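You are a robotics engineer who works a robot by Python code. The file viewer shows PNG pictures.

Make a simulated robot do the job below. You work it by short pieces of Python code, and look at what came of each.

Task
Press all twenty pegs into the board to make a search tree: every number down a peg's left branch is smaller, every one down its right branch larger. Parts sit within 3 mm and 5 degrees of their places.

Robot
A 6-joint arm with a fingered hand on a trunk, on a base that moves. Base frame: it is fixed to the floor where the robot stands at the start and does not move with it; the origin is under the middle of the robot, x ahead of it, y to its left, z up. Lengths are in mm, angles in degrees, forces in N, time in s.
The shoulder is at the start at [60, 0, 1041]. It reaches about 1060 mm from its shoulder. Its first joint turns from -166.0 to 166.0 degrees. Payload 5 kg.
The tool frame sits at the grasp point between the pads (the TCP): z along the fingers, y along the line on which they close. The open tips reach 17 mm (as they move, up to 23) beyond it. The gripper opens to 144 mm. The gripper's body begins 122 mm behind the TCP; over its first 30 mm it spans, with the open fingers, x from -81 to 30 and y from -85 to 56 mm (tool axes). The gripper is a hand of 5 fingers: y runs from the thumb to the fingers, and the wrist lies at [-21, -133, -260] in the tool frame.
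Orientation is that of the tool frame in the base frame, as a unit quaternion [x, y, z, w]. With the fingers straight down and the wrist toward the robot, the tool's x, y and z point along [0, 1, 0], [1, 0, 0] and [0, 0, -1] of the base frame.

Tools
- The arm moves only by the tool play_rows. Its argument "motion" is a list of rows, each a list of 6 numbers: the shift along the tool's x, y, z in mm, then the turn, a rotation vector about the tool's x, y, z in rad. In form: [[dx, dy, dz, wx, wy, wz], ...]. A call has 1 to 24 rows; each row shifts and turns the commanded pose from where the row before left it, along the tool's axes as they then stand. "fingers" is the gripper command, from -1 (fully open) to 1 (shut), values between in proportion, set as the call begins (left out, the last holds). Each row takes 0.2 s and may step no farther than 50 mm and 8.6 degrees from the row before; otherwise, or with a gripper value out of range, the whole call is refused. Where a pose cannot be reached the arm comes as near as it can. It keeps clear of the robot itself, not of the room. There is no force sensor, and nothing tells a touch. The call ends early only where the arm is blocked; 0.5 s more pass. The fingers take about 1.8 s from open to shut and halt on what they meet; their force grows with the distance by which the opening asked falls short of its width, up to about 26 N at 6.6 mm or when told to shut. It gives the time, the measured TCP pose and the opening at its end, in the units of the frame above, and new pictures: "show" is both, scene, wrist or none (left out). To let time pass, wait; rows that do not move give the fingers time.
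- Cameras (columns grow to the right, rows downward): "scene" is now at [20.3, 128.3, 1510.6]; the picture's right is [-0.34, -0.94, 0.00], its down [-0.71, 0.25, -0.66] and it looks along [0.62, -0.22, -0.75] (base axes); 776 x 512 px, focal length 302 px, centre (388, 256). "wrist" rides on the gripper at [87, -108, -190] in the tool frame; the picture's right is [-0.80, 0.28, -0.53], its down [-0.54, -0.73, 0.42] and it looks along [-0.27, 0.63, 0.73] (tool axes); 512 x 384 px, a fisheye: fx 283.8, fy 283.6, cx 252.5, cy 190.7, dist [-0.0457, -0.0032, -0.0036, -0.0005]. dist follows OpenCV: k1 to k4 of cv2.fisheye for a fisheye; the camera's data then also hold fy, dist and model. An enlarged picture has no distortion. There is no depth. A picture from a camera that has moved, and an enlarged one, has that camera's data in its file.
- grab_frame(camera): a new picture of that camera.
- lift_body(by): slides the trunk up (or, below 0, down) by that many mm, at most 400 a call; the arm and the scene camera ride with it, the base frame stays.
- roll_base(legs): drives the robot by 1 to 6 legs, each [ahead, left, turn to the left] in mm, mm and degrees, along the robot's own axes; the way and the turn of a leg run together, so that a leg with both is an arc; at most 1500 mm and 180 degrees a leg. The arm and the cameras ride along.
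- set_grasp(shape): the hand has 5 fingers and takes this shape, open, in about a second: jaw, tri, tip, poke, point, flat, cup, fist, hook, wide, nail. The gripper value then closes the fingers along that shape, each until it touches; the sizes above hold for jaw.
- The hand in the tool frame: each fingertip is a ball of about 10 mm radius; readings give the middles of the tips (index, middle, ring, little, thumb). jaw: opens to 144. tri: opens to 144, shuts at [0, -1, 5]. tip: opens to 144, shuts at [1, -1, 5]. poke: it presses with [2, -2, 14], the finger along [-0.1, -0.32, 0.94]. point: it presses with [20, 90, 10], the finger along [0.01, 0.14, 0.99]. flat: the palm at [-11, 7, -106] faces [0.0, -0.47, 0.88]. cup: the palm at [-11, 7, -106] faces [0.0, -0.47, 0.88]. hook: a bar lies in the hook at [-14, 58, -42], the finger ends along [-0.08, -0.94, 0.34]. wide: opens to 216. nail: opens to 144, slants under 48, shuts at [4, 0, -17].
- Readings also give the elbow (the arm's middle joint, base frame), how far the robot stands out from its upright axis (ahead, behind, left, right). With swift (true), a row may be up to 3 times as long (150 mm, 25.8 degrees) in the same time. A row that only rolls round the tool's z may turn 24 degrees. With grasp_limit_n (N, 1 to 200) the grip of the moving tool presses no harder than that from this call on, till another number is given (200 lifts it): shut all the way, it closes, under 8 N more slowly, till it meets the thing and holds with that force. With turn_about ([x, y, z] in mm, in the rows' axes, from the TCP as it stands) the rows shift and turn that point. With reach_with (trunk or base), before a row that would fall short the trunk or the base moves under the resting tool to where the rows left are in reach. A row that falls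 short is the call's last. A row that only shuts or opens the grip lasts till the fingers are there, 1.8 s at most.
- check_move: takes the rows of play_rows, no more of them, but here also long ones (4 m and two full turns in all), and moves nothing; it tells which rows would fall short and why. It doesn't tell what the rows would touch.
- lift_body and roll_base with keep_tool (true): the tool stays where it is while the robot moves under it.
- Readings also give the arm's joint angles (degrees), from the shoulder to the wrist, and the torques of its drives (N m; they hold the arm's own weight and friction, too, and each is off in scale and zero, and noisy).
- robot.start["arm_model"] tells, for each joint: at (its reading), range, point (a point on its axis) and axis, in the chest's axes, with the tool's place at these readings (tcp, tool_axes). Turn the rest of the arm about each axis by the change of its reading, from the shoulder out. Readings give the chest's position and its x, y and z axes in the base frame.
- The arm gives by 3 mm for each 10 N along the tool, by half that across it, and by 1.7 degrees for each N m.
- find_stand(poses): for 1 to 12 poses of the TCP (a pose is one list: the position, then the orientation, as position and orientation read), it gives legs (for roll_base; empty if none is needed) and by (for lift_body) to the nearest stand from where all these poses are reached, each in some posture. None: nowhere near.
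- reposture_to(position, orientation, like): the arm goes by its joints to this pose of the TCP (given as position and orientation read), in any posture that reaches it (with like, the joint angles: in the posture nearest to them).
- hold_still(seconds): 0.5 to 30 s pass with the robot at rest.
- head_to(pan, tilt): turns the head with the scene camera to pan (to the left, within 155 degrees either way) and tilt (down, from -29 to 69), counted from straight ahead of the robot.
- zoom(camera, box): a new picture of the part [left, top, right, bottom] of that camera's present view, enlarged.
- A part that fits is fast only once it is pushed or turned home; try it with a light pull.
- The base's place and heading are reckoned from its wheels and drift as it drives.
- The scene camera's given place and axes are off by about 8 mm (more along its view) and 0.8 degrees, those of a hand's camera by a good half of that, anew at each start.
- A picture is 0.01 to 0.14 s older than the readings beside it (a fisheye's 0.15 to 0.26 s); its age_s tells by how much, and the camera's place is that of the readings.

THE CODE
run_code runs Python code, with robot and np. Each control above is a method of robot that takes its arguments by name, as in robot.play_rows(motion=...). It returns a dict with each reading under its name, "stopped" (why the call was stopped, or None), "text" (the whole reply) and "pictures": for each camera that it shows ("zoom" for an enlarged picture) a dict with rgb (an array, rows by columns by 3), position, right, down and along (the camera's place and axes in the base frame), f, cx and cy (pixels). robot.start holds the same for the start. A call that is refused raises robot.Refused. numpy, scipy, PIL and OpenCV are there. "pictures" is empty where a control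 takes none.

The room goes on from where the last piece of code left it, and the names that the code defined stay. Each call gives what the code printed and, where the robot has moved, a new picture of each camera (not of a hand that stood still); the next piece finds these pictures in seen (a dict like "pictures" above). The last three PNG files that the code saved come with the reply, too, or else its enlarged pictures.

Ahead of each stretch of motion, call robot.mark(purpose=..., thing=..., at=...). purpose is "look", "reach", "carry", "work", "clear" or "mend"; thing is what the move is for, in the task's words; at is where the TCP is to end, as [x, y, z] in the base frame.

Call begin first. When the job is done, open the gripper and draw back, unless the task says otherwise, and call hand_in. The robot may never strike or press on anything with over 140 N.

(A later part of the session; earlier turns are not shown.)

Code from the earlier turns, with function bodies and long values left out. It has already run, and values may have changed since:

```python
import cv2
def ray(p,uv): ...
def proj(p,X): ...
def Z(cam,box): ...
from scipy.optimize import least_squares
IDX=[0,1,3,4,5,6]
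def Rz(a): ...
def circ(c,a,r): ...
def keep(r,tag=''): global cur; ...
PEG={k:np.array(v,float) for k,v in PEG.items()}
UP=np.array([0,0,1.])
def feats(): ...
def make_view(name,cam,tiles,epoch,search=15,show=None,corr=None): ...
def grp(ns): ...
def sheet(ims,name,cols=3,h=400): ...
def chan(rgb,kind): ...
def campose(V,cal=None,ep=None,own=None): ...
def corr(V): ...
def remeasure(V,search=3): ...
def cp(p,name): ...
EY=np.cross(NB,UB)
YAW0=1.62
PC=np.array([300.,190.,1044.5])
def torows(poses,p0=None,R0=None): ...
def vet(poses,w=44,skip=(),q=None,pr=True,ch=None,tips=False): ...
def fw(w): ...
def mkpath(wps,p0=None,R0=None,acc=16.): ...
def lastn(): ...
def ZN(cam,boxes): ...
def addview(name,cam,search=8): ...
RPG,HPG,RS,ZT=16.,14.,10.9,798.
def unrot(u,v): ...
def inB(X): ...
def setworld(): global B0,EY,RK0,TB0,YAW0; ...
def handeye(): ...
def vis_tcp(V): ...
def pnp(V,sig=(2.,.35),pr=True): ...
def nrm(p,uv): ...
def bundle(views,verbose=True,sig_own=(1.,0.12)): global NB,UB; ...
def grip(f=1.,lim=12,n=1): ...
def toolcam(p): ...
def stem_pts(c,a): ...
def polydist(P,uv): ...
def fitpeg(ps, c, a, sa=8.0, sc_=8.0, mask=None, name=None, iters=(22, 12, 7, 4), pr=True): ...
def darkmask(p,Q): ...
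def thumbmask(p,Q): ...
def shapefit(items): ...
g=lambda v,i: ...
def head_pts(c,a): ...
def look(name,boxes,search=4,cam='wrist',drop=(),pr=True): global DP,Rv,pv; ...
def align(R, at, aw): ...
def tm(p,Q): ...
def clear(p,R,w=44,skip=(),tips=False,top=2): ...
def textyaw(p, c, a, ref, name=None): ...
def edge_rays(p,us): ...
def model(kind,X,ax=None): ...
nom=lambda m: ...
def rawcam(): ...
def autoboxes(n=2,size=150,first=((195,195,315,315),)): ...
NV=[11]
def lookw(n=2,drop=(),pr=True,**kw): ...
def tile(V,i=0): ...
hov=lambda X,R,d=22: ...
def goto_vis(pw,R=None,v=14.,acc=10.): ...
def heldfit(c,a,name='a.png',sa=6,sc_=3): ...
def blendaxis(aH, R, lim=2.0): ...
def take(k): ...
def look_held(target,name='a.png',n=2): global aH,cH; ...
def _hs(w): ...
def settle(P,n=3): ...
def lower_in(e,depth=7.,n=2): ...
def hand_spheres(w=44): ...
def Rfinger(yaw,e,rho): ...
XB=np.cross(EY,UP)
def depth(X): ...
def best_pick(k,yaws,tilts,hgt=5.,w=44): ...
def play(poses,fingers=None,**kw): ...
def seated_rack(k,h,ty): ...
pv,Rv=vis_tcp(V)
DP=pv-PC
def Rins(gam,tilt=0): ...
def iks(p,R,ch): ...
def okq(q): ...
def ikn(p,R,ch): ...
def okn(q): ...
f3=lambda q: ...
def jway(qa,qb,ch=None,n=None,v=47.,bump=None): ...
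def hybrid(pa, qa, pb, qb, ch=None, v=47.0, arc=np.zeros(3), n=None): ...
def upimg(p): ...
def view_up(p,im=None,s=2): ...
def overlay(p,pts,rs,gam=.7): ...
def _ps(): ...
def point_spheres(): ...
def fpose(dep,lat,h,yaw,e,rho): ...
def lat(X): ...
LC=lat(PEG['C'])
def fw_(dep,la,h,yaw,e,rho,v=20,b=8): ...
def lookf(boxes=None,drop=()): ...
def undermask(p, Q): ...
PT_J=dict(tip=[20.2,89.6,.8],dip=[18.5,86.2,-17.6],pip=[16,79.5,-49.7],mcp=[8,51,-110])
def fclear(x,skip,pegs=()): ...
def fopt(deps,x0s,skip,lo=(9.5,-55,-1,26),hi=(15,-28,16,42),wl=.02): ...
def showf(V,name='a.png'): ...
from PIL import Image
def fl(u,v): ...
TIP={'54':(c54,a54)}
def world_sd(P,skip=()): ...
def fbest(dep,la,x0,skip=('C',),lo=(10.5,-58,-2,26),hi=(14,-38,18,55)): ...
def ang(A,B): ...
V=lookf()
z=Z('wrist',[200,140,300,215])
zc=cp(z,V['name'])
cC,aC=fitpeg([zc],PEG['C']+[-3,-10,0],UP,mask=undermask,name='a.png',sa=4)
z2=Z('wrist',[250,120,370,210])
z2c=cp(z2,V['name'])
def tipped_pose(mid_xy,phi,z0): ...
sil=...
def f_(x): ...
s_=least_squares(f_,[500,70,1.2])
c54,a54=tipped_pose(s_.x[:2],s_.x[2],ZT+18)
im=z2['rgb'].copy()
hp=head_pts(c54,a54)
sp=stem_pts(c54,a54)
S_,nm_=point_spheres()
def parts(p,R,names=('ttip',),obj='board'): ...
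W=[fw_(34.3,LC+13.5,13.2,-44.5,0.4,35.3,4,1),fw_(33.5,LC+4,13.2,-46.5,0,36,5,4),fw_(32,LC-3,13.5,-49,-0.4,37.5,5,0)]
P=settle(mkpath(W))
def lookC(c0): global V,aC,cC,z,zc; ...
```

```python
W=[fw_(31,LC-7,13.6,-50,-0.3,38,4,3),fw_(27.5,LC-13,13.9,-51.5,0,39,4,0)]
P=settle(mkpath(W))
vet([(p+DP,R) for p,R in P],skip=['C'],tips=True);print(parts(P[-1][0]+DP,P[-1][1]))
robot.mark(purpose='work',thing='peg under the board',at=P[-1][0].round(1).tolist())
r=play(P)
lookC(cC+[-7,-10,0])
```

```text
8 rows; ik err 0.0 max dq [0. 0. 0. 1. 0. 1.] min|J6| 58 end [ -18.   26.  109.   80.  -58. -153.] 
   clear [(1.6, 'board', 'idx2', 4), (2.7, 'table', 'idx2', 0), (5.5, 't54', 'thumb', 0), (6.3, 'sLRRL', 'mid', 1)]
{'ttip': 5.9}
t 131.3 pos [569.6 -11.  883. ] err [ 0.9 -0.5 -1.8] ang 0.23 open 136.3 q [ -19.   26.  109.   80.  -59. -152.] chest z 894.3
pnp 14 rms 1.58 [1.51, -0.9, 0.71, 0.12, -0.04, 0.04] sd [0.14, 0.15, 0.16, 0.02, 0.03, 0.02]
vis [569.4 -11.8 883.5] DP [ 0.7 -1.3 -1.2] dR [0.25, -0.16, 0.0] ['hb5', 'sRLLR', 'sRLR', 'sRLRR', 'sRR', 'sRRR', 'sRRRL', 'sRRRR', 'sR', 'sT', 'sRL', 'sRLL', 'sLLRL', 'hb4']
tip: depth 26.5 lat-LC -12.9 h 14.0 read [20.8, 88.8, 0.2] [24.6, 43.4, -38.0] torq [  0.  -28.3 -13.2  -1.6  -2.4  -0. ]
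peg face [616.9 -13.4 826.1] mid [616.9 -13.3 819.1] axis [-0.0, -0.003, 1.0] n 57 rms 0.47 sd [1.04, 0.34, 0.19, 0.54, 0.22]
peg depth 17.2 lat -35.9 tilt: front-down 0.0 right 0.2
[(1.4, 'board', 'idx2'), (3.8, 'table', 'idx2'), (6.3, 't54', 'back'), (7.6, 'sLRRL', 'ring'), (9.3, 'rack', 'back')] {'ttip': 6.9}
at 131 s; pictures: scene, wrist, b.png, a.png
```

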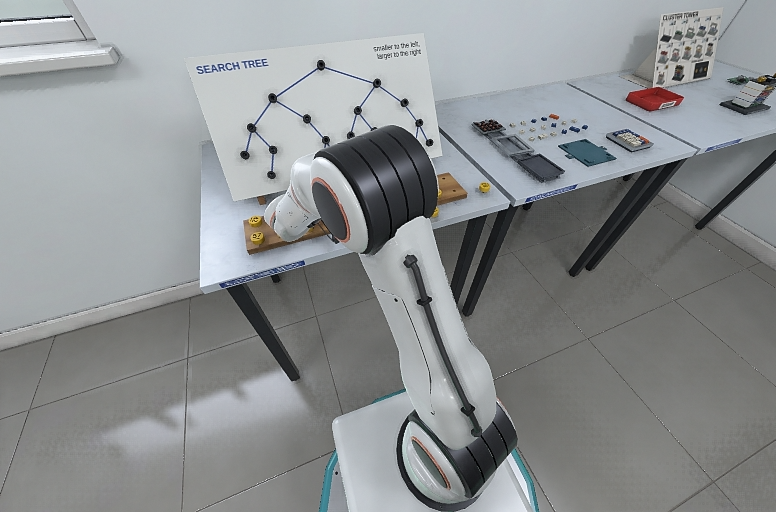

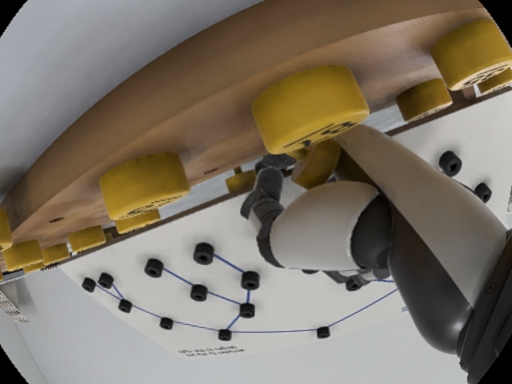

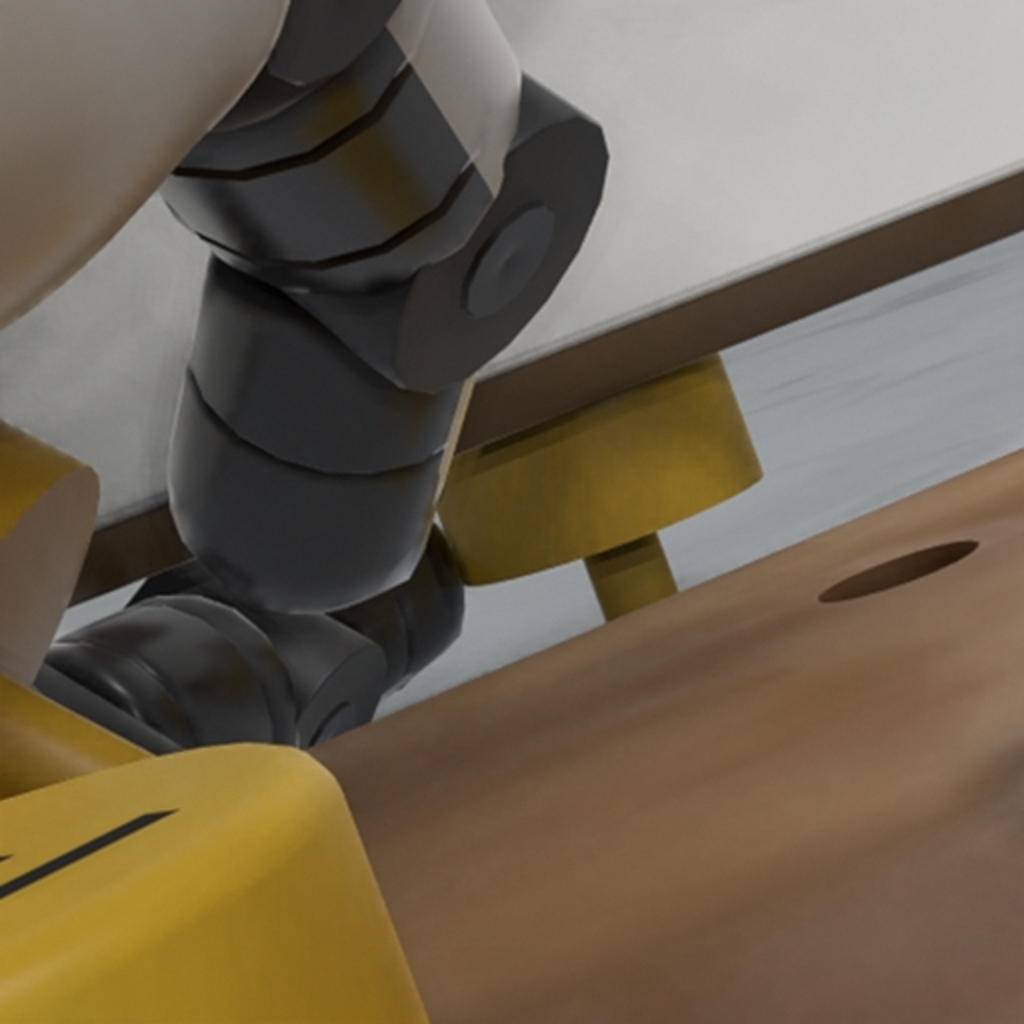

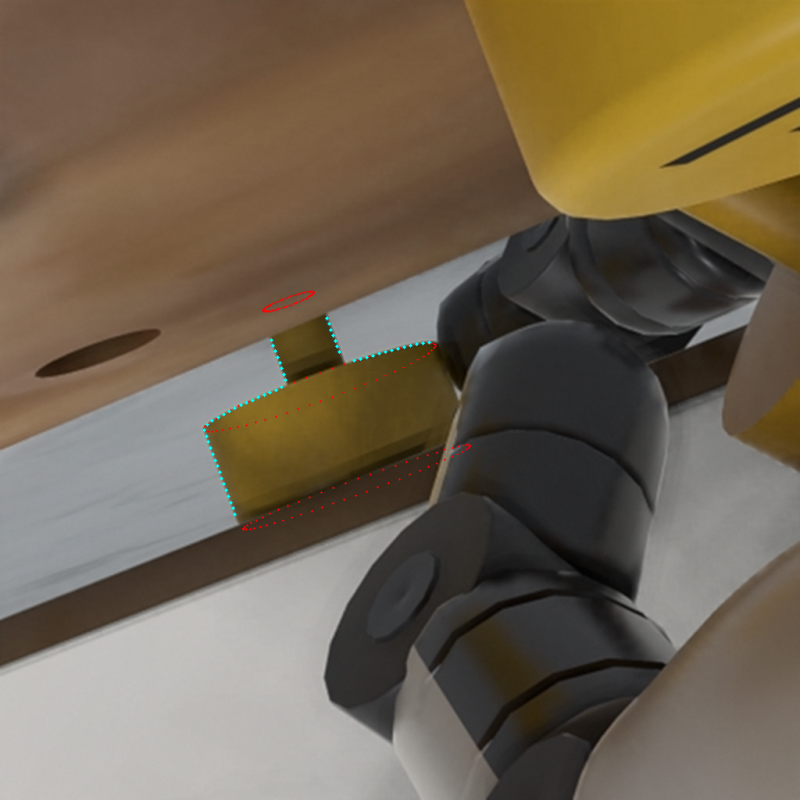

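```python
for k in ['hb4','sLLRL']:V['meas'].pop(k,None)
pnp(V);pv,Rv=vis_tcp(V);DP=pv-PC;print(DP);X2=pv+Rv@PT_J['tip'];print(depth(X2),lat(X2)-LC,X2[2]-ZT)
zc=cp(z,V['name']);cC,aC=fitpeg([zc],cC,UP,mask=undermask,sa=4);print(depth(cC),lat(cC)-LC)
for dl in(-25,-40):
  for yaw in(-48,-52,-56):
    for rho in(32,38,44):
      p,R=fpose(36.5,LC+dl,13.5,yaw,-.3,rho);print(dl,yaw,rho,parts(p,R,('ttip','mid','ring','idx2','idx3')),[c for c in clear(p,R,top=5,tips=True,skip=['C']) if c[1] not in('board','table')])
z2=Z('wrist',[250,120,370,210])
Image.fromarray(z2['rgb'][::-1,::-1]).resize((1024,1024),Image.BICUBIC).save('b.png')
```

```text
pnp 12 rms 0.18 [1.61, -1.13, 0.68, 0.11, -0.04, 0.05] sd [0.25, 0.16, 0.21, 0.02, 0.03, 0.03]
[ 0.8 -1.5 -1.2]
26.65365416392657 -13.055217260413826 14.045852711293946
peg face [617.2 -13.6 826.1] mid [617.2 -13.6 819.1] axis [-0.0, -0.003, 1.0] n 57 rms 0.47 sd [1.02, 0.33, 0.18, 0.54, 0.22]
17.498367475350527 -36.1726801528597
-25 -48 32 {'ttip': 1.7, 'mid': 6.9, 'ring': 18.1, 'idx2': 2.2, 'idx3': 1.3} [(-3.0, 't54', 'back'), (4.1, 'sLRRL', 'ring'), (10.1, 'rack', 'back')]
-25 -48 38 {'ttip': -1.2, 'mid': 4.9, 'ring': 14.1, 'idx2': 2.2, 'idx3': 1.1} [(0.1, 'sLRRL', 'ring'), (0.2, 't54', 'back'), (12.1, 'rack', 'back')]
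-25 -48 44 {'ttip': -3.5, 'mid': 2.6, 'ring': 9.6, 'idx2': 2.2, 'idx3': 1.0} [(-4.4, 'sLRRL', 'ring'), (4.8, 't54', 'back'), (14.2, 'rack', 'back')]
-25 -52 32 {'ttip': 1.0, 'mid': 5.3, 'ring': 15.6, 'idx2': 2.9, 'idx3': 0.6} [(-1.3, 't54', 'back'), (1.6, 'sLRRL', 'ring'), (15.2, '21', 'back')]
-25 -52 38 {'ttip': -2.0, 'mid': 3.1, 'ring': 11.3, 'idx2': 2.9, 'idx3': 0.4} [(-2.7, 'sLRRL', 'ring'), (4.1, 't54', 'back'), (17.1, '21', 'back')]
-25 -52 44 {'ttip': -4.5, 'mid': 0.5, 'ring': 6.6, 'idx2': 2.9, 'idx3': 0.1} [(-7.5, 'sLRRL', 'ring'), (10.2, 't54', 'back'), (19.6, '21', 'back')]
-25 -56 32 {'ttip': 0.2, 'mid': 3.4, 'ring': 13.0, 'idx2': 4.2, 'idx3': -0.2} [(-2.8, 't54', 'thumb'), (-1.1, 'sLRRL', 'ring'), (8.2, '21', 'back')]
-25 -56 38 {'ttip': -3.0, 'mid': 1.1, 'ring': 8.4, 'idx2': 4.2, 'idx3': -0.5} [(-5.6, 'sLRRL', 'ring'), (2.6, 't54', 'thumb'), (12.1, '21', 'back')]
-25 -56 44 {'ttip': -5.8, 'mid': -1.6, 'ring': 3.4, 'idx2': 4.2, 'idx3': -0.9} [(-10.3, 'sLRRL', 'ring'), (9.6, 't54', 'thumb'), (16.3, '21', 'back')]
-40 -48 32 {'ttip': 1.7, 'mid': 6.9, 'ring': 18.1, 'idx2': 2.2, 'idx3': 1.3} [(-2.8, 't54', 'back'), (6.5, 'sLRRL', 'ring'), (10.1, 'rack', 'back')]
-40 -48 38 {'ttip': -1.2, 'mid': 4.9, 'ring': 14.1, 'idx2': 2.2, 'idx3': 1.1} [(-2.5, 't54', 'back'), (0.5, 'sLRRL', 'ring'), (8.5, 'sLRRR', 'mid')]
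-40 -48 44 {'ttip': -3.5, 'mid': 2.6, 'ring': 9.6, 'idx2': 2.2, 'idx3': 1.0} [(-4.4, 'sLRRL', 'ring'), (-0.2, 't54', 'back'), (8.0, 'sLRRR', 'mid')]
-40 -52 32 {'ttip': 1.0, 'mid': 5.3, 'ring': 15.6, 'idx2': 2.9, 'idx3': 0.6} [(-8.4, 't54', 'back'), (2.7, 'sLRRL', 'ring'), (10.6, 'sLRRR', 'mid')]
-40 -52 38 {'ttip': -2.0, 'mid': 3.1, 'ring': 11.3, 'idx2': 2.9, 'idx3': 0.4} [(-4.1, 't54', 'back'), (-2.7, 'sLRRL', 'ring'), (9.3, 'sLRRR', 'mid')]
-40 -52 44 {'ttip': -4.5, 'mid': 0.5, 'ring': 6.6, 'idx2': 2.9, 'idx3': 0.1} [(-7.5, 'sLRRL', 'ring'), (1.6, 't54', 'back'), (9.3, 'sLRRR', 'mid')]
-40 -56 32 {'ttip': 0.2, 'mid': 3.4, 'ring': 13.0, 'idx2': 4.2, 'idx3': -0.2} [(-5.4, 't54', 'back'), (-0.9, 'sLRRL', 'ring'), (11.4, 'sLRRR', 'mid')]
-40 -56 38 {'ttip': -3.0, 'mid': 1.1, 'ring': 8.4, 'idx2': 4.2, 'idx3': -0.5} [(-5.6, 'sLRRL', 'ring'), (1.3, 't54', 'back'), (10.5, 'sLRRR', 'mid')]
-40 -56 44 {'ttip': -5.8, 'mid': -1.6, 'ring': 3.4, 'idx2': 4.2, 'idx3': -0.9} [(-10.6, 'sLRRL', 'ring'), (8.2, 't54', 'back'), (10.6, 'sLRRR', 'mid')]
at 131 s; pictures: b.png
```

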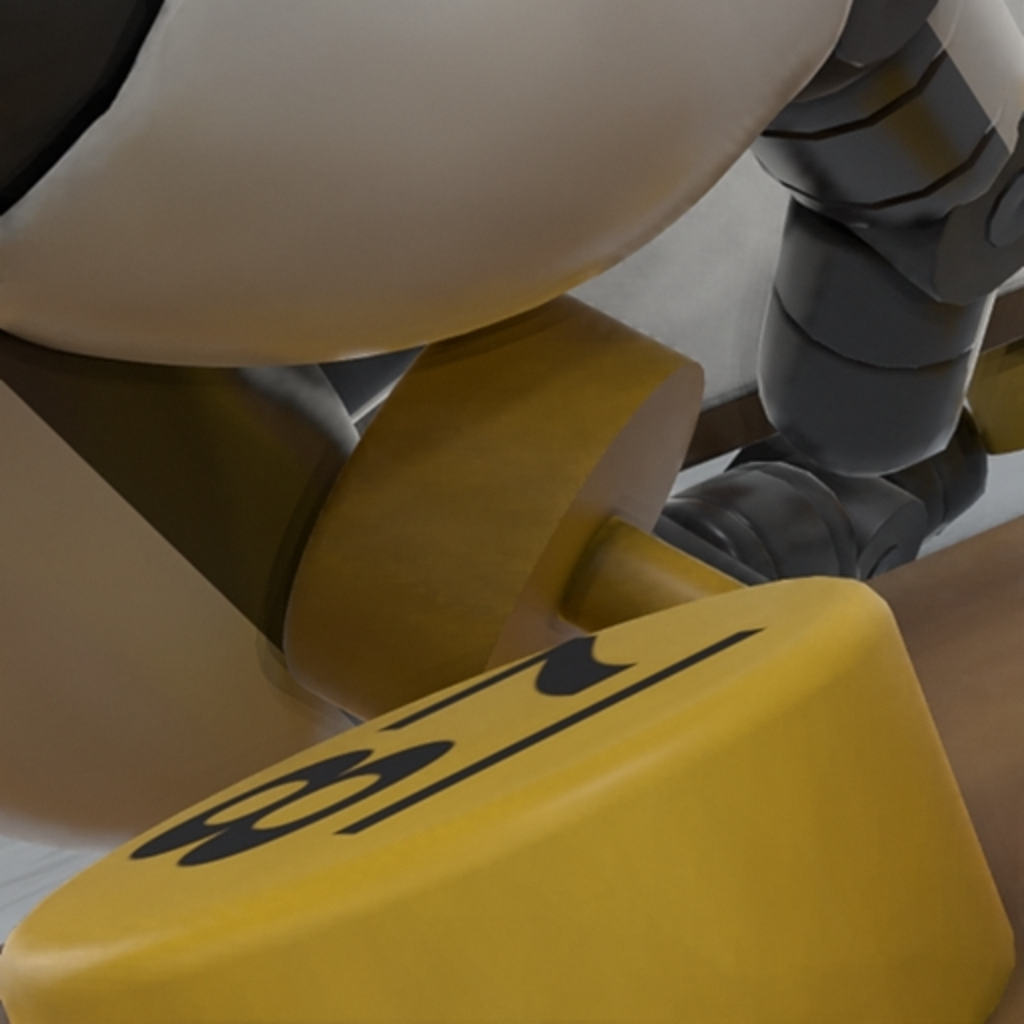

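```python
def fit54(sil,x0,z0=ZT+18):
    global c54,a54
    z2c=cp(z2,V['name']);sil=np.array([fl(*q) for q in sil])
    def f_(x):
        c,a=tipped_pose(x[:2],x[2],z0);return polydist(sil,proj(z2c,head_pts(c,a)))
    s_=least_squares(f_,x0);print(s_.x[:2],np.degrees(s_.x[2]),s_.fun.round(1))
    c54,a54=tipped_pose(s_.x[:2],s_.x[2],z0);TIP['54']=(c54,a54)
    im=z2['rgb'].copy()
    for q in proj(z2c,np.vstack([circ(c54,a54,15.9),circ(c54-14*a54,a54,15.9),circ(c54-26*a54,a54,4)]))[::2]:cv2.circle(im,(int(q[0]),int(q[1])),1,(255,0,0),-1)
    Image.fromarray(im[::-1,::-1]).resize((1024,1024),Image.BICUBIC).save('b.png')
    hp=head_pts(c54,a54);print('rim contact',hp[np.argmin(hp[:,2])],'rack coords',(hp[np.argmin(hp[:,2])]-RK0)@Rz(YAW0))
    sp=stem_pts(c54,a54);print('stem contact',(sp[np.argmin(sp[:,2])]-RK0)@Rz(YAW0))
    print(clear(pv,Rv,top=6,tips=True,skip=['C']))
fit54([(570,293),(630,327),(695,362),(704,400),(680,480),(425,348),(355,450),(310,545),(285,640),(300,685),(355,718)],[500,62,1.2])
print('tool coords of 54 face',(c54-pv)@Rv,a54@Rv)
for dep,dl,yaw,rho in[(36.5,-25,-52,33),(36.5,-40,-52,33),(36.5,-25,-48,33),(36.5,-40,-48,33)]:
    p,R=fpose(dep,LC+dl,13.2,yaw,-.3,rho);X=p+R@((c54-pv)@Rv);print(dep,dl,yaw,'carried face',X,(X-RK0)@Rz(YAW0),clear(p,R,top=8,tips=True,skip=['C']))
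```

```text
[497.8  63.4] 66.86021878200513 [-0.8 -2.2 -3.   0.8  2.6 -1.3 -0.9 -1.1 -0.8  0.   1.3]
rim contact [500.4  69.6 818.1] rack coords [ 101.7 -222.3  818.1]
stem contact [  94.4 -238.1  818.1]
[(1.4, 'board', 'idx2'), (3.8, 'table', 'idx2'), (5.6, 't54', 'thumb'), (7.5, 'sLRRL', 'ring'), (9.3, 'rack', 'back'), (14.7, '21', 'back')]
tool coords of 54 face [  26.8    5.  -111.6] [-1.  -0.  -0.2]
36.5 -25 -52 carried face [508.7  56.  831.7] [ 109.6 -236.1  831.7] [(-1.9, 't54', 'thumb'), (0.7, 'board', 'ttip'), (0.8, 'sLRRL', 'ring'), (1.3, 'table', 'cam'), (15.3, '21', 'back'), (15.7, 'rack', 'back'), (20.9, 'sLRRR', 'mid'), (21.9, '87', 'thumb')]
36.5 -40 -52 carried face [509.2  41.  831.7] [ 109.6 -251.1  831.7] [(-5.9, 't54', 'back'), (0.7, 'board', 'ttip'), (1.3, 'table', 'cam'), (1.6, 'sLRRL', 'ring'), (10.5, 'sLRRR', 'mid'), (15.7, 'rack', 'back'), (23.5, '87', 'thumb'), (27.3, '21', 'back')]
36.5 -25 -48 carried face [505.   47.  831.7] [ 105.6 -245.   831.7] [(-2.0, 't54', 'back'), (1.3, 'table', 'cam'), (1.4, 'board', 'ttip'), (3.3, 'sLRRL', 'ring'), (10.3, 'rack', 'back'), (19.2, 'sLRRR', 'mid'), (20.2, '87', 'thumb'), (24.5, '21', 'back')]
36.5 -40 -48 carried face [505.5  32.  831.7] [ 105.6 -260.   831.7] [(-7.9, 't54', 'back'), (1.3, 'table', 'cam'), (1.4, 'board', 'ttip'), (5.4, 'sLRRL', 'ring'), (9.9, 'sLRRR', 'mid'), (10.3, 'rack', 'back'), (24.1, '87', 'thumb'), (28.0, '75', 'thumb')]
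at 131 s; pictures: b.png
```

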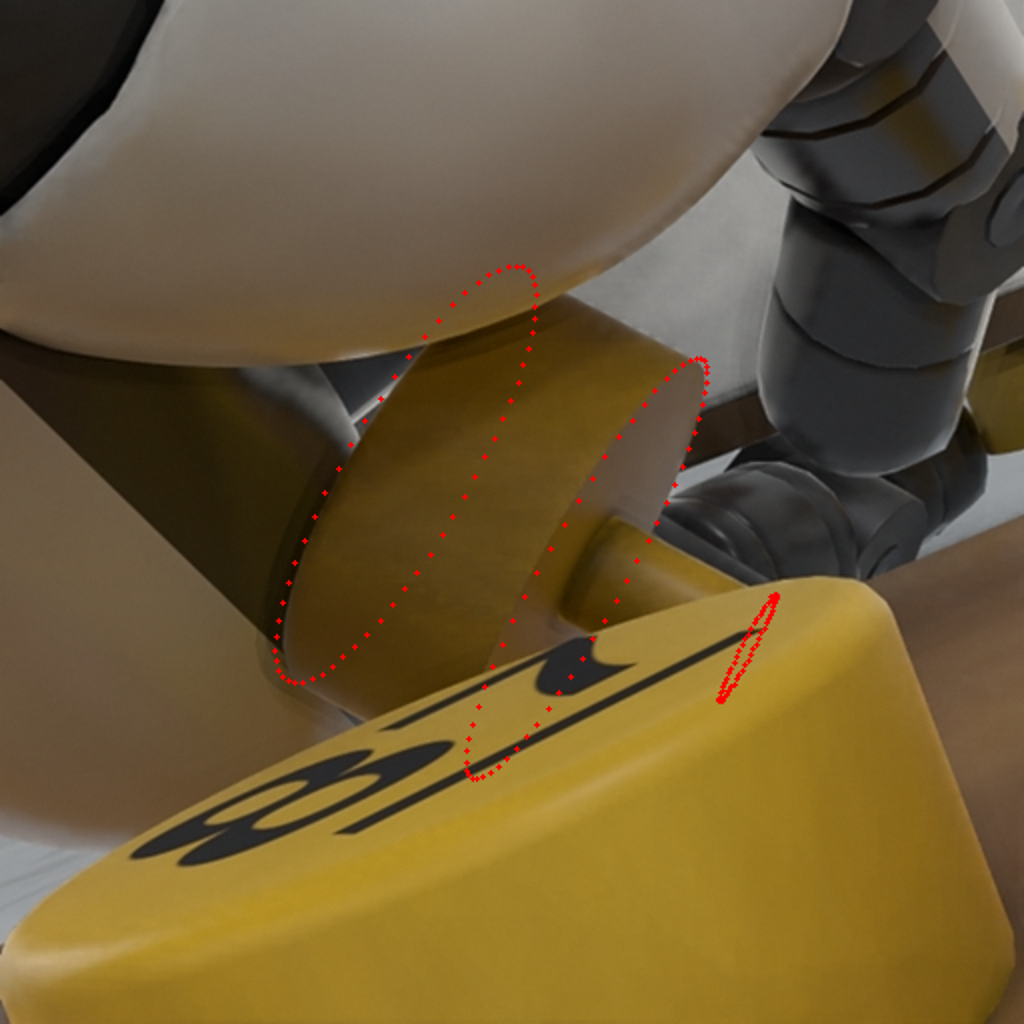

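```python
W=[fw_(36,LC-22,13.1,-49.5,0,35.8,5,2),fw_(36,LC-31,13.6,-49.5,0,35.8,3,0)]
P=settle(mkpath(W))
vet([(p+DP,R) for p,R in P],skip=['C'],tips=True);print(parts(P[-1][0]+DP,P[-1][1]),clear(P[-1][0]+DP,P[-1][1],top=6,tips=True),parts(P[-1][0]+DP,P[-1][1],('cam',),'table'))
robot.mark(purpose='work',thing='peg under the board',at=P[-1][0].round(1).tolist())
r=play(P)
def lookf(boxes=None,drop=()):
    global pv,Rv,DP
    NV[0]+=1
    V=look('W%d'%NV[0],boxes or [[205,120,305,220],[70,150,240,320],[150,230,330,384],[270,20,440,140]],drop=['pC','pD','hb4','sLLRL',*drop])
    X2=pv+Rv@PT_J['tip']
    print('tip: depth %.1f lat-LC %.1f h %.1f'%(depth(X2),lat(X2)-LC,X2[2]-ZT),'read',cur['fingertips'][0],cur['fingertips'][4],'torq',np.array(cur['joint torques'])[IDX].round(1))
    return V
lookC(cC+[-3,-11,0])
```

```text
11 rows; ik err 0.0 max dq [1. 0. 0. 2. 0. 2.] min|J6| 56 end [ -15.   26.  111.   71.  -56. -145.] 
   clear [(-0.2, 'board', 'ttip', 6), (-0.2, 't54', 'back', 7), (0.9, 'sLRRL', 'ring', 4), (2.9, 'table', 'idx2', 3)]
{'ttip': -0.2} [(-0.2, 'board', 'ttip'), (-0.2, 't54', 'back'), (1.1, 'sLRRL', 'ring'), (3.3, 'table', 'idx2'), (13.3, 'rack', 'back'), (15.0, 'sLRRR', 'mid')] {'cam': 11.7}
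t 133.9 pos [576.8 -33.9 880.9] err [-0.  -1.6 -0.4] ang 0.75 open 0.1 q [ -15.   25.  111.   71.  -55. -146.] chest z 894.3
pnp 12 rms 0.22 [1.15, -2.59, 0.38, 0.06, -0.09, 0.04] sd [0.17, 0.18, 0.18, 0.03, 0.03, 0.02]
vis [578.  -34.1 880.1] DP [ 1.2 -1.8 -1.2] dR [0.51, 0.46, 0.03] ['sRLLR', 'sRLR', 'sRLRR', 'sRR', 'sRRR', 'sRRRL', 'sRRRR', 'sR', 'hf6', 'p74', 'sRL', 'sRLL']
tip: depth 35.8 lat-LC -30.7 h 13.3 read [20.8, 88.8, 0.2] [24.4, 41.9, -38.7] torq [  0.8 -26.9 -13.1  -1.2  -2.6  -0.1]
peg face [588.7 -24.7 823.2] mid [589.1 -24.4 816.2] axis [-0.061, -0.029, 0.998] n 39 rms 1.00 sd [6.44, 1.22, 0.26, 0.86, 0.38]
peg depth -11.4 lat -46.2 tilt: front-down 3.5 right 1.6
[(-0.3, 'board', 'ttip'), (1.0, 't54', 'back'), (1.1, 'sLRRL', 'ring'), (3.6, 'table', 'idx2'), (13.8, 'rack', 'back')] {'ttip': -0.3}
at 134 s; pictures: scene, wrist, b.png, a.png
```

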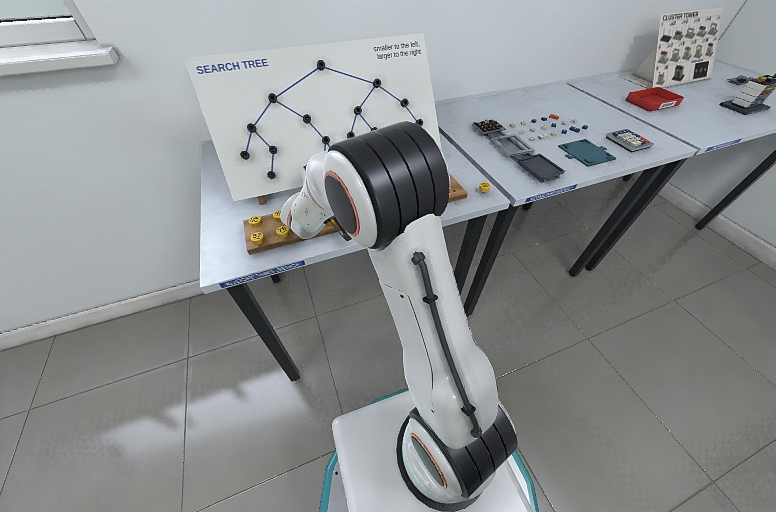

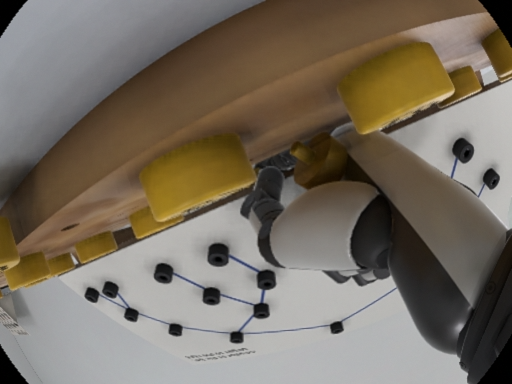

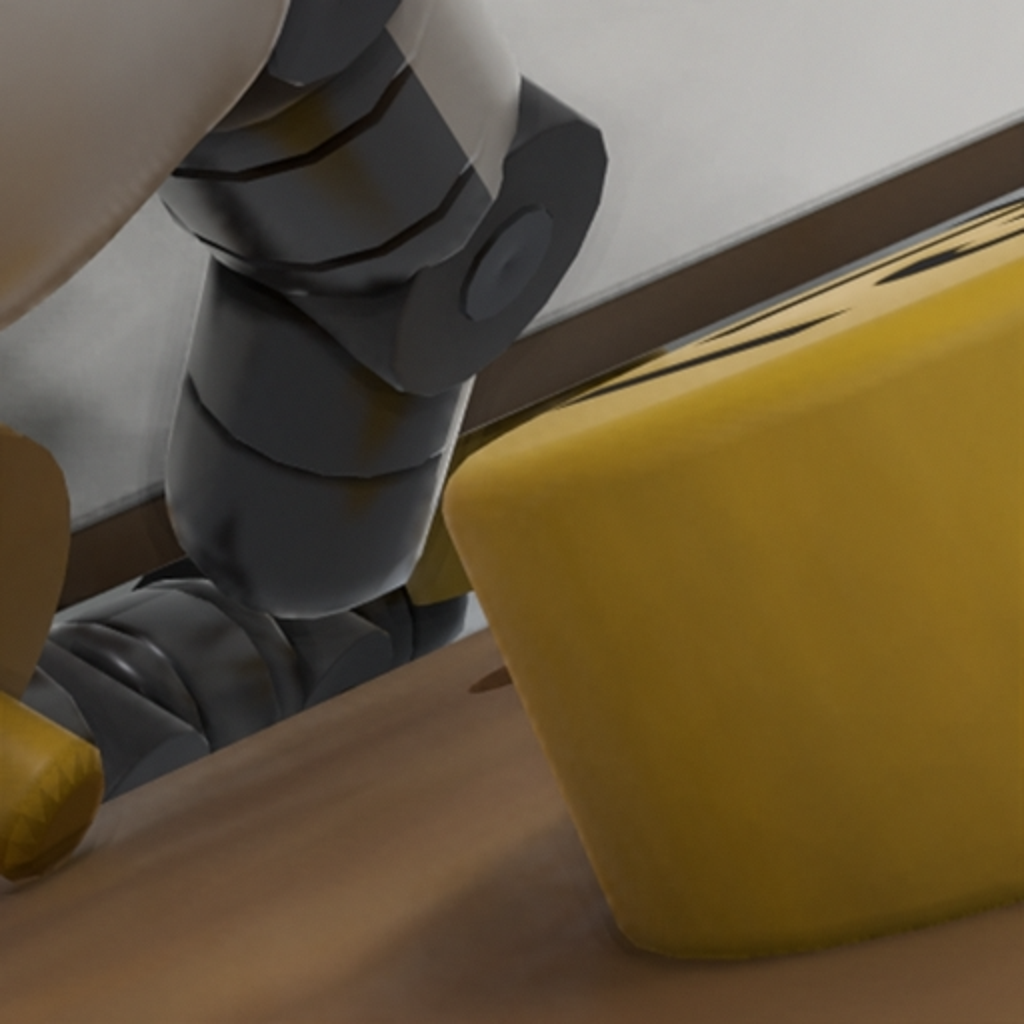

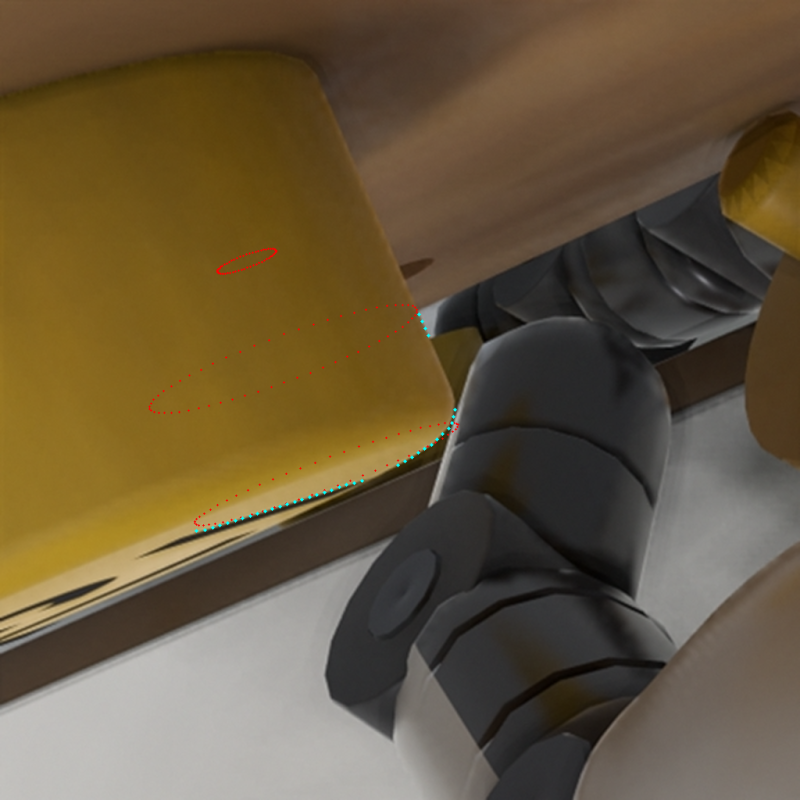

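```python
z3=Z('wrist',[225,160,270,195]);z3c=cp(z3,V['name'])
im=np.clip(z3['rgb'].astype(float)*1.8,0,255).astype(np.uint8)
Image.fromarray(im[::-1,::-1]).resize((1024,1024),Image.BICUBIC).save('b.png')
for q in [(412,603),(665,350)]:
    o,dv=zc['position'],ray(zc,fl(*q));dv=np.array(dv).reshape(-1)[-3:]
    for dep in(20,16,12,8):
        X=o+dv*(dep-depth(o))/(dv@XB);print(q,dep,'lat %.1f h %.1f'%(lat(X)-LC,X[2]-ZT))
print('cam',zc['position'],depth(zc['position']),lat(zc['position'])-LC)
```

```text
(412, 603) 20 lat -30.4 h 11.9
(412, 603) 16 lat -29.6 h 12.3
(412, 603) 12 lat -28.8 h 12.6
(412, 603) 8 lat -28.0 h 13.0
(665, 350) 20 lat -63.9 h 24.4
(665, 350) 16 lat -62.6 h 24.6
(665, 350) 12 lat -61.3 h 24.7
(665, 350) 8 lat -60.0 h 24.9
cam [349.9  36.7 836.1] -247.8966091629554 23.278732542309342
at 134 s; pictures: b.png
```

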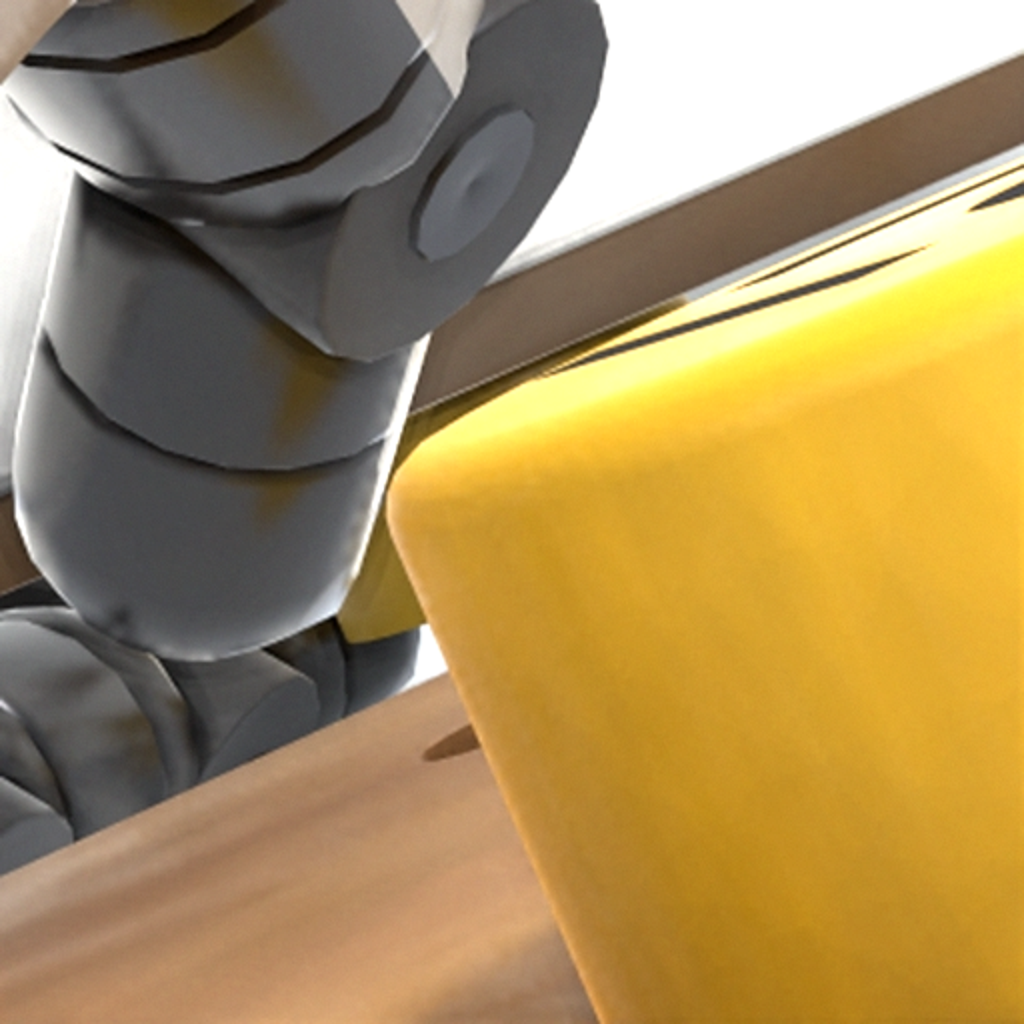

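```python
for dep,dl,h,yaw,e,rho in[(36,-28.5,11,-49.5,1.3,35.3),(36,-35,12,-49.5,1.3,35.3),(36,-45,13.4,-49.5,1.3,35.3),(35,-55,13.4,-49.5,1.3,35.3),(35.5,-45,13.4,-49.5,1.3,34.5)]:
    p,R=fpose(dep,LC+dl,h,yaw,e,rho);print(dep,dl,h,parts(p,R,('ttip','idx2','idx3')),clear(p,R,top=6,tips=True,skip=['C']),'camz %.1f'%(p+R@handeye()[0])[2])
```

```text
36 -28.5 11 {'ttip': 0.8, 'idx2': 3.4, 'idx3': 1.9} [(-0.1, 'sLRRL', 'ring'), (0.8, 'board', 'ttip'), (1.1, 't54', 'back'), (1.5, 'table', 'tip'), (13.5, 'rack', 'back'), (16.5, 'sLRRR', 'mid')] camz 834.6
36 -35 12 {'ttip': 0.2, 'idx2': 2.4, 'idx3': 1.0} [(-1.6, 't54', 'back'), (0.2, 'board', 'ttip'), (0.6, 'sLRRL', 'ring'), (2.5, 'table', 'tip'), (11.5, 'sLRRR', 'mid'), (14.0, 'rack', 'back')] camz 835.6
36 -45 13.4 {'ttip': -0.6, 'idx2': 1.0, 'idx3': -0.4} [(-3.9, 't54', 'back'), (-0.6, 'board', 'ttip'), (3.9, 'table', 'tip'), (4.5, 'sLRRL', 'ring'), (5.2, 'sLRRR', 'mid'), (14.7, 'rack', 'back')] camz 837.0
35 -55 13.4 {'ttip': 0.3, 'idx2': 0.8, 'idx3': -0.1} [(-3.1, 't54', 'back'), (-0.1, 'board', 'idx3'), (3.2, 'sLRRR', 'mid'), (3.9, 'table', 'tip'), (7.9, 'sLRRL', 'ring'), (13.9, 'rack', 'back')] camz 837.0
35.5 -45 13.4 {'ttip': 0.2, 'idx2': 0.9, 'idx3': -0.3} [(-4.3, 't54', 'back'), (-0.3, 'board', 'idx3'), (3.9, 'table', 'tip'), (5.7, 'sLRRL', 'ring'), (5.9, 'sLRRR', 'mid'), (14.0, 'rack', 'back')] camz 834.5
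at 134 s; pictures: none, as the robot has not moved
```

```python
W=[fw_(35.8,LC-28.2,12.6,-49.5,0.2,35.6,2,.5),fw_(35.8,LC-28.2,11.2,-49.5,0.3,35.6,2,0)]
P=settle(mkpath(W))
robot.mark(purpose='work',thing='peg under the board',at=P[-1][0].round(1).tolist())
r=play(P)
V=lookf()
z=Z('wrist',[200,140,300,215]);zc=cp(z,V['name'])
Image.fromarray(z['rgb'][::-1,::-1]).resize((1024,1024),Image.BICUBIC).save('b.png')
print(clear(pv,Rv,top=5,tips=True,skip=['C']),parts(pv,Rv))
```

```text
t 135.3 pos [578.  -30.5 878.4] err [ 1.8 -0.9 -0.5] ang 0.93 open 0.1 q [ -15.   25.  111.   71.  -55. -146.] chest z 892.5
pnp 12 rms 0.20 [1.31, -2.19, 0.44, 0.16, 0.02, 0.02] sd [0.17, 0.18, 0.18, 0.03, 0.03, 0.02]
vis [578.6 -31.9 878.6] DP [ 2.3 -2.3 -0.2] dR [0.47, 0.69, 0.36] ['sRLLR', 'sRLR', 'sRLRR', 'sRR', 'sRRR', 'sRRRL', 'sRRRR', 'hf6', 'p74', 'sRL', 'sRLL', 'sR']
tip: depth 36.0 lat-LC -27.8 h 11.7 read [20.8, 88.8, 0.2] [25.0, 43.8, -38.0] torq [ -1.6 -25.9 -13.2  -1.6  -2.1   0.2]
[(0.3, 'board', 'ttip'), (0.3, 'sLRRL', 'ring'), (1.8, 't54', 'back'), (2.2, 'table', 'tip'), (13.3, 'rack', 'back')] {'ttip': 0.3}
at 135 s; pictures: scene, wrist, b.png
```

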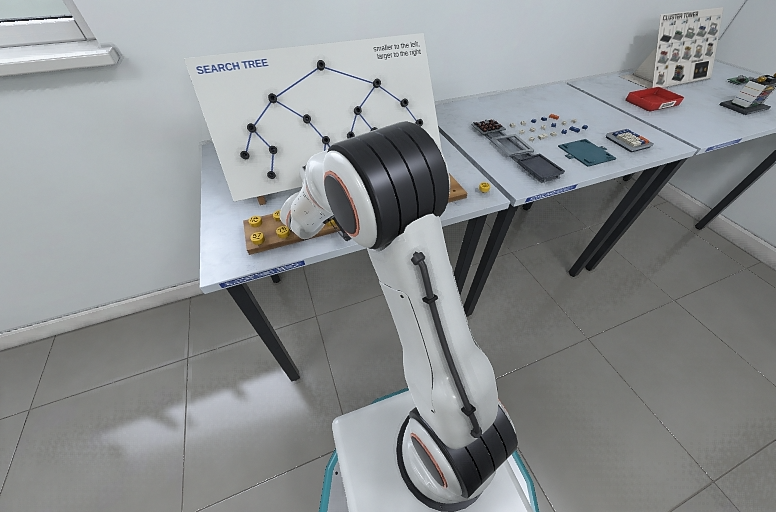

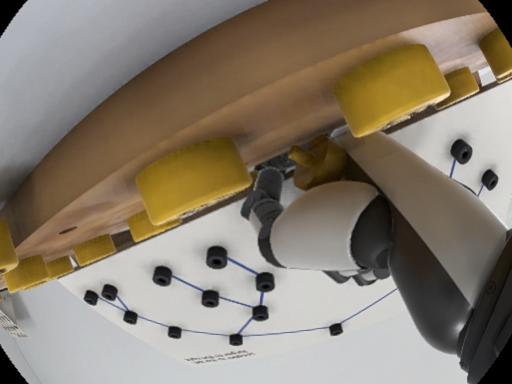

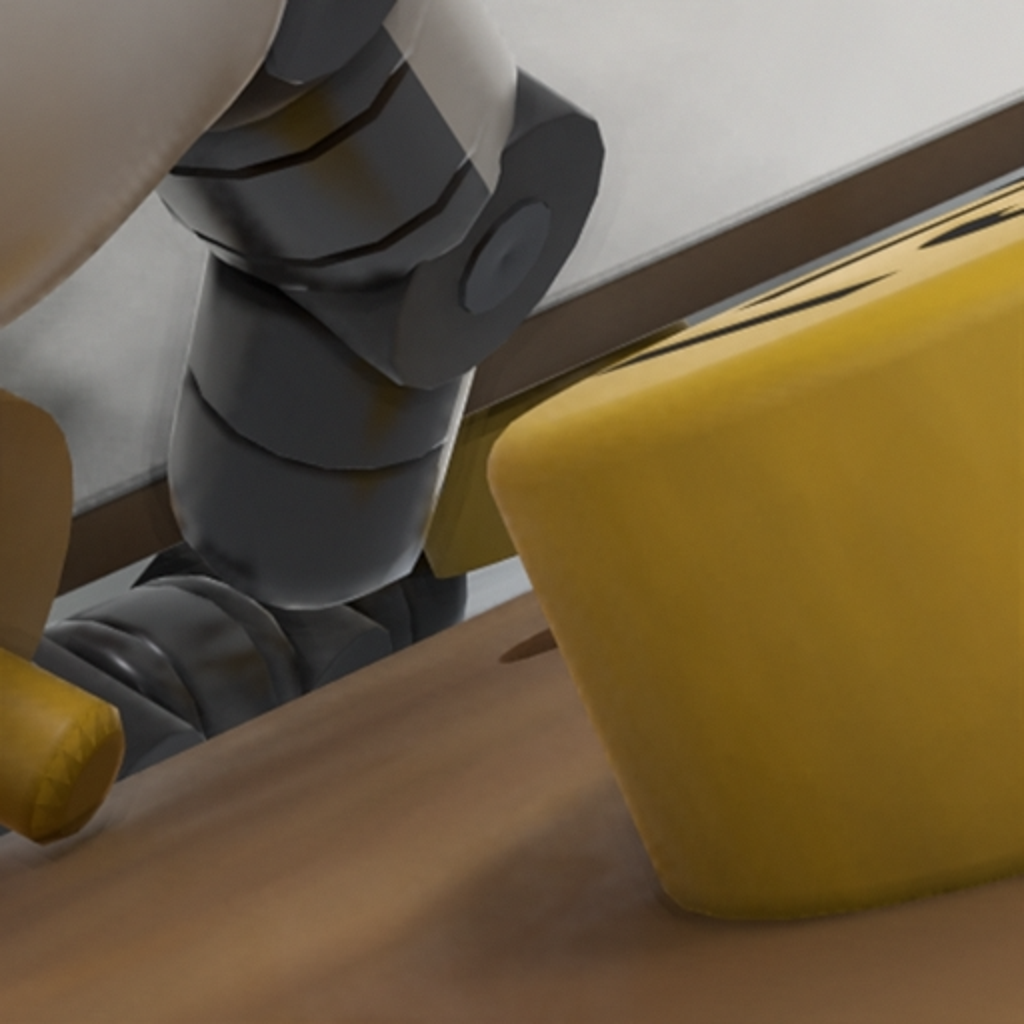

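```python
DP=np.array([1.3,-1.9,-1.1])
W=[fw_(35.8,LC-31.5,11.7,-49.5,0.2,35.6,3,.5),fw_(35.7,LC-38,14.2,-49.5,0,35.4,2.5,1),fw_(35.3,LC-43,14.3,-49.5,0,35.4,2.5,0)]
P=settle(mkpath(W))
robot.mark(purpose='work',thing='peg under the board',at=P[-1][0].round(1).tolist())
r=play(P)
def lookC2():
    global V,z,zc
    V=lookf()
    z=Z('wrist',[200,140,300,215]);zc=cp(z,V['name'])
    Image.fromarray(np.clip(z['rgb'][::-1,::-1]*1.3,0,255).astype(np.uint8)).resize((1024,1024),Image.BICUBIC).save('b.png')
    print(clear(pv,Rv,top=5,tips=True,skip=['C']),parts(pv,Rv))
lookC2()
```

```text
t 137.2 pos [576.4 -45.  880.2] err [ 0.7 -0.8 -1.3] ang 0.60 open 136.3 q [ -14.   25.  112.   69.  -55. -144.] chest z 892.6
pnp 12 rms 0.18 [1.1, -0.97, -0.14, 0.07, -0.09, 0.05] sd [0.18, 0.18, 0.17, 0.03, 0.03, 0.02]
vis [576.8 -46.3 880.3] DP [ 1.1 -2.1 -1.2] dR [0.68, 0.08, 0.0] ['sRLLR', 'sRLR', 'sRLRR', 'sRR', 'sRRR', 'sRRRL', 'sRRRR', 'hf6', 'p74', 'sRL', 'sRLL', 'sR']
tip: depth 35.0 lat-LC -42.4 h 14.5 read [20.5, 88.9, -1.7] [25.2, 44.4, -38.7] torq [  0.6 -27.2 -13.2  -1.2  -2.8  -0. ]
[(-3.9, 't54', 'back'), (-0.4, 'board', 'idx3'), (4.6, 'sLRRL', 'ring'), (4.7, 'table', 'idx2'), (7.5, 'sLRRR', 'mid')] {'ttip': 0.3}
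at 137 s; pictures: scene, wrist, b.png
```

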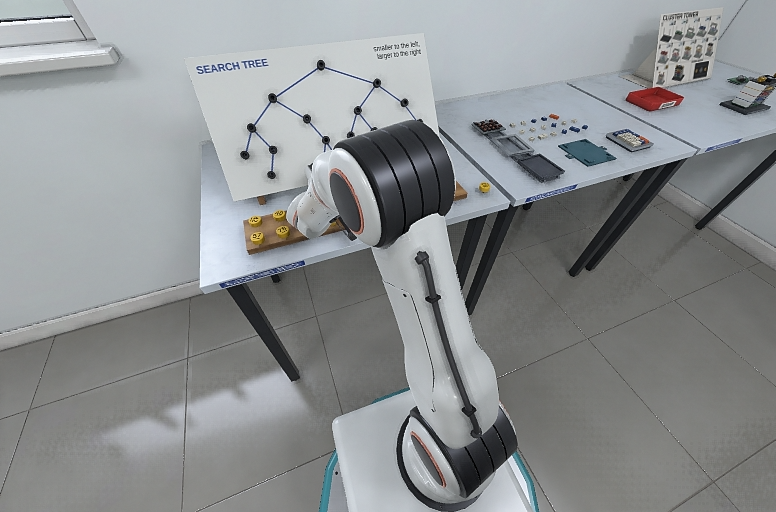

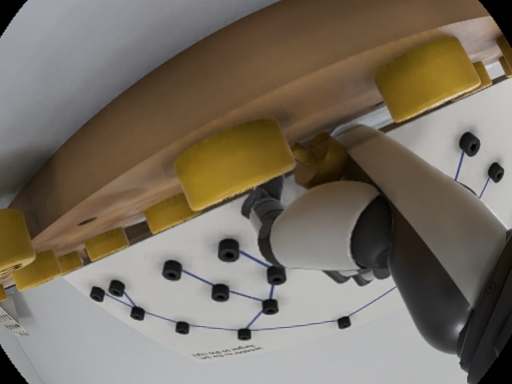

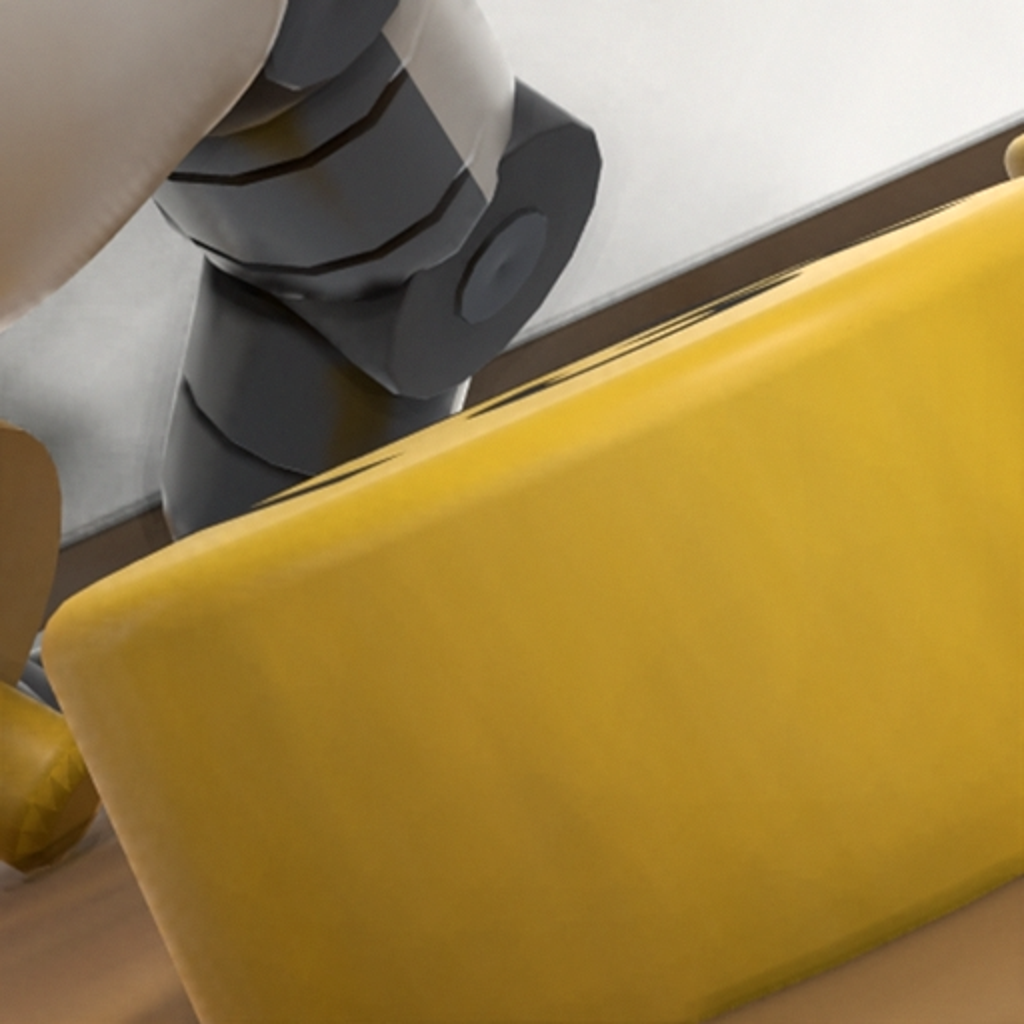

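```python
print('thumb tip h',(pv+Rv@np.array(cur['fingertips'][4]))[2]-ZT,depth(pv+Rv@np.array(cur['fingertips'][4])),lat(pv+Rv@np.array(cur['fingertips'][4]))-LC)
W=[fw_(32.5,LC-46,14.0,-50,0,37.5,3,1),fw_(29.5,LC-49.5,13.7,-50.5,0,40,3,0)]
P=settle(mkpath(W))
vet([(p+DP,R) for p,R in P],skip=['C'],tips=True);print(parts(P[-1][0]+DP,P[-1][1]),'camz %.1f'%(P[-1][0]+DP+P[-1][1]@handeye()[0])[2])
robot.mark(purpose='work',thing='peg under the board',at=P[-1][0].round(1).tolist())
r=play(P)
lookC2()
```

```text
thumb tip h 28.657527578902545 -22.090246276594915 -29.52561095338791
12 rows; ik err 0.0 max dq [0. 0. 0. 1. 0. 1.] min|J6| 54 end [ -14.   25.  111.   73.  -54. -152.] 
   clear [(-4.9, 't54', 'back', 0), (0.5, 'board', 'idx3', 0), (3.4, 'table', 'idx2', 8)]
{'ttip': 3.9} camz 846.9
t 139.7 pos [573.8 -47.6 886. ] err [-0.2 -1.6  0.4] ang 0.23 open 0.1 q [ -14.   24.  111.   74.  -54. -152.] chest z 892.5
pnp 11 rms 0.17 [0.58, -1.67, 0.57, 0.06, -0.25, 0.08] sd [0.19, 0.18, 0.19, 0.03, 0.03, 0.03]
vis [574.7 -47.8 885.4] DP [ 0.7 -1.8 -0.2] dR [0.18, -0.11, 0.14] ['sRLLR', 'sRLR', 'sRLRR', 'sRR', 'sRRR', 'sRRRL', 'sRRRR', 'hf6', 'sRL', 'sRLL', 'sR']
tip: depth 29.2 lat-LC -48.8 h 14.8 read [19.8, 88.6, 0.0] [25.1, 43.9, -38.2] torq [  0.2 -27.5 -14.2  -1.4  -2.7   0. ]
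[(-0.6, 't54', 'back'), (0.6, 'board', 'idx2'), (4.5, 'table', 'idx2'), (6.1, 'sLRRL', 'ring'), (7.7, 'sLRRR', 'mid')] {'ttip': 4.1}
at 140 s; pictures: scene, wrist, b.png
```

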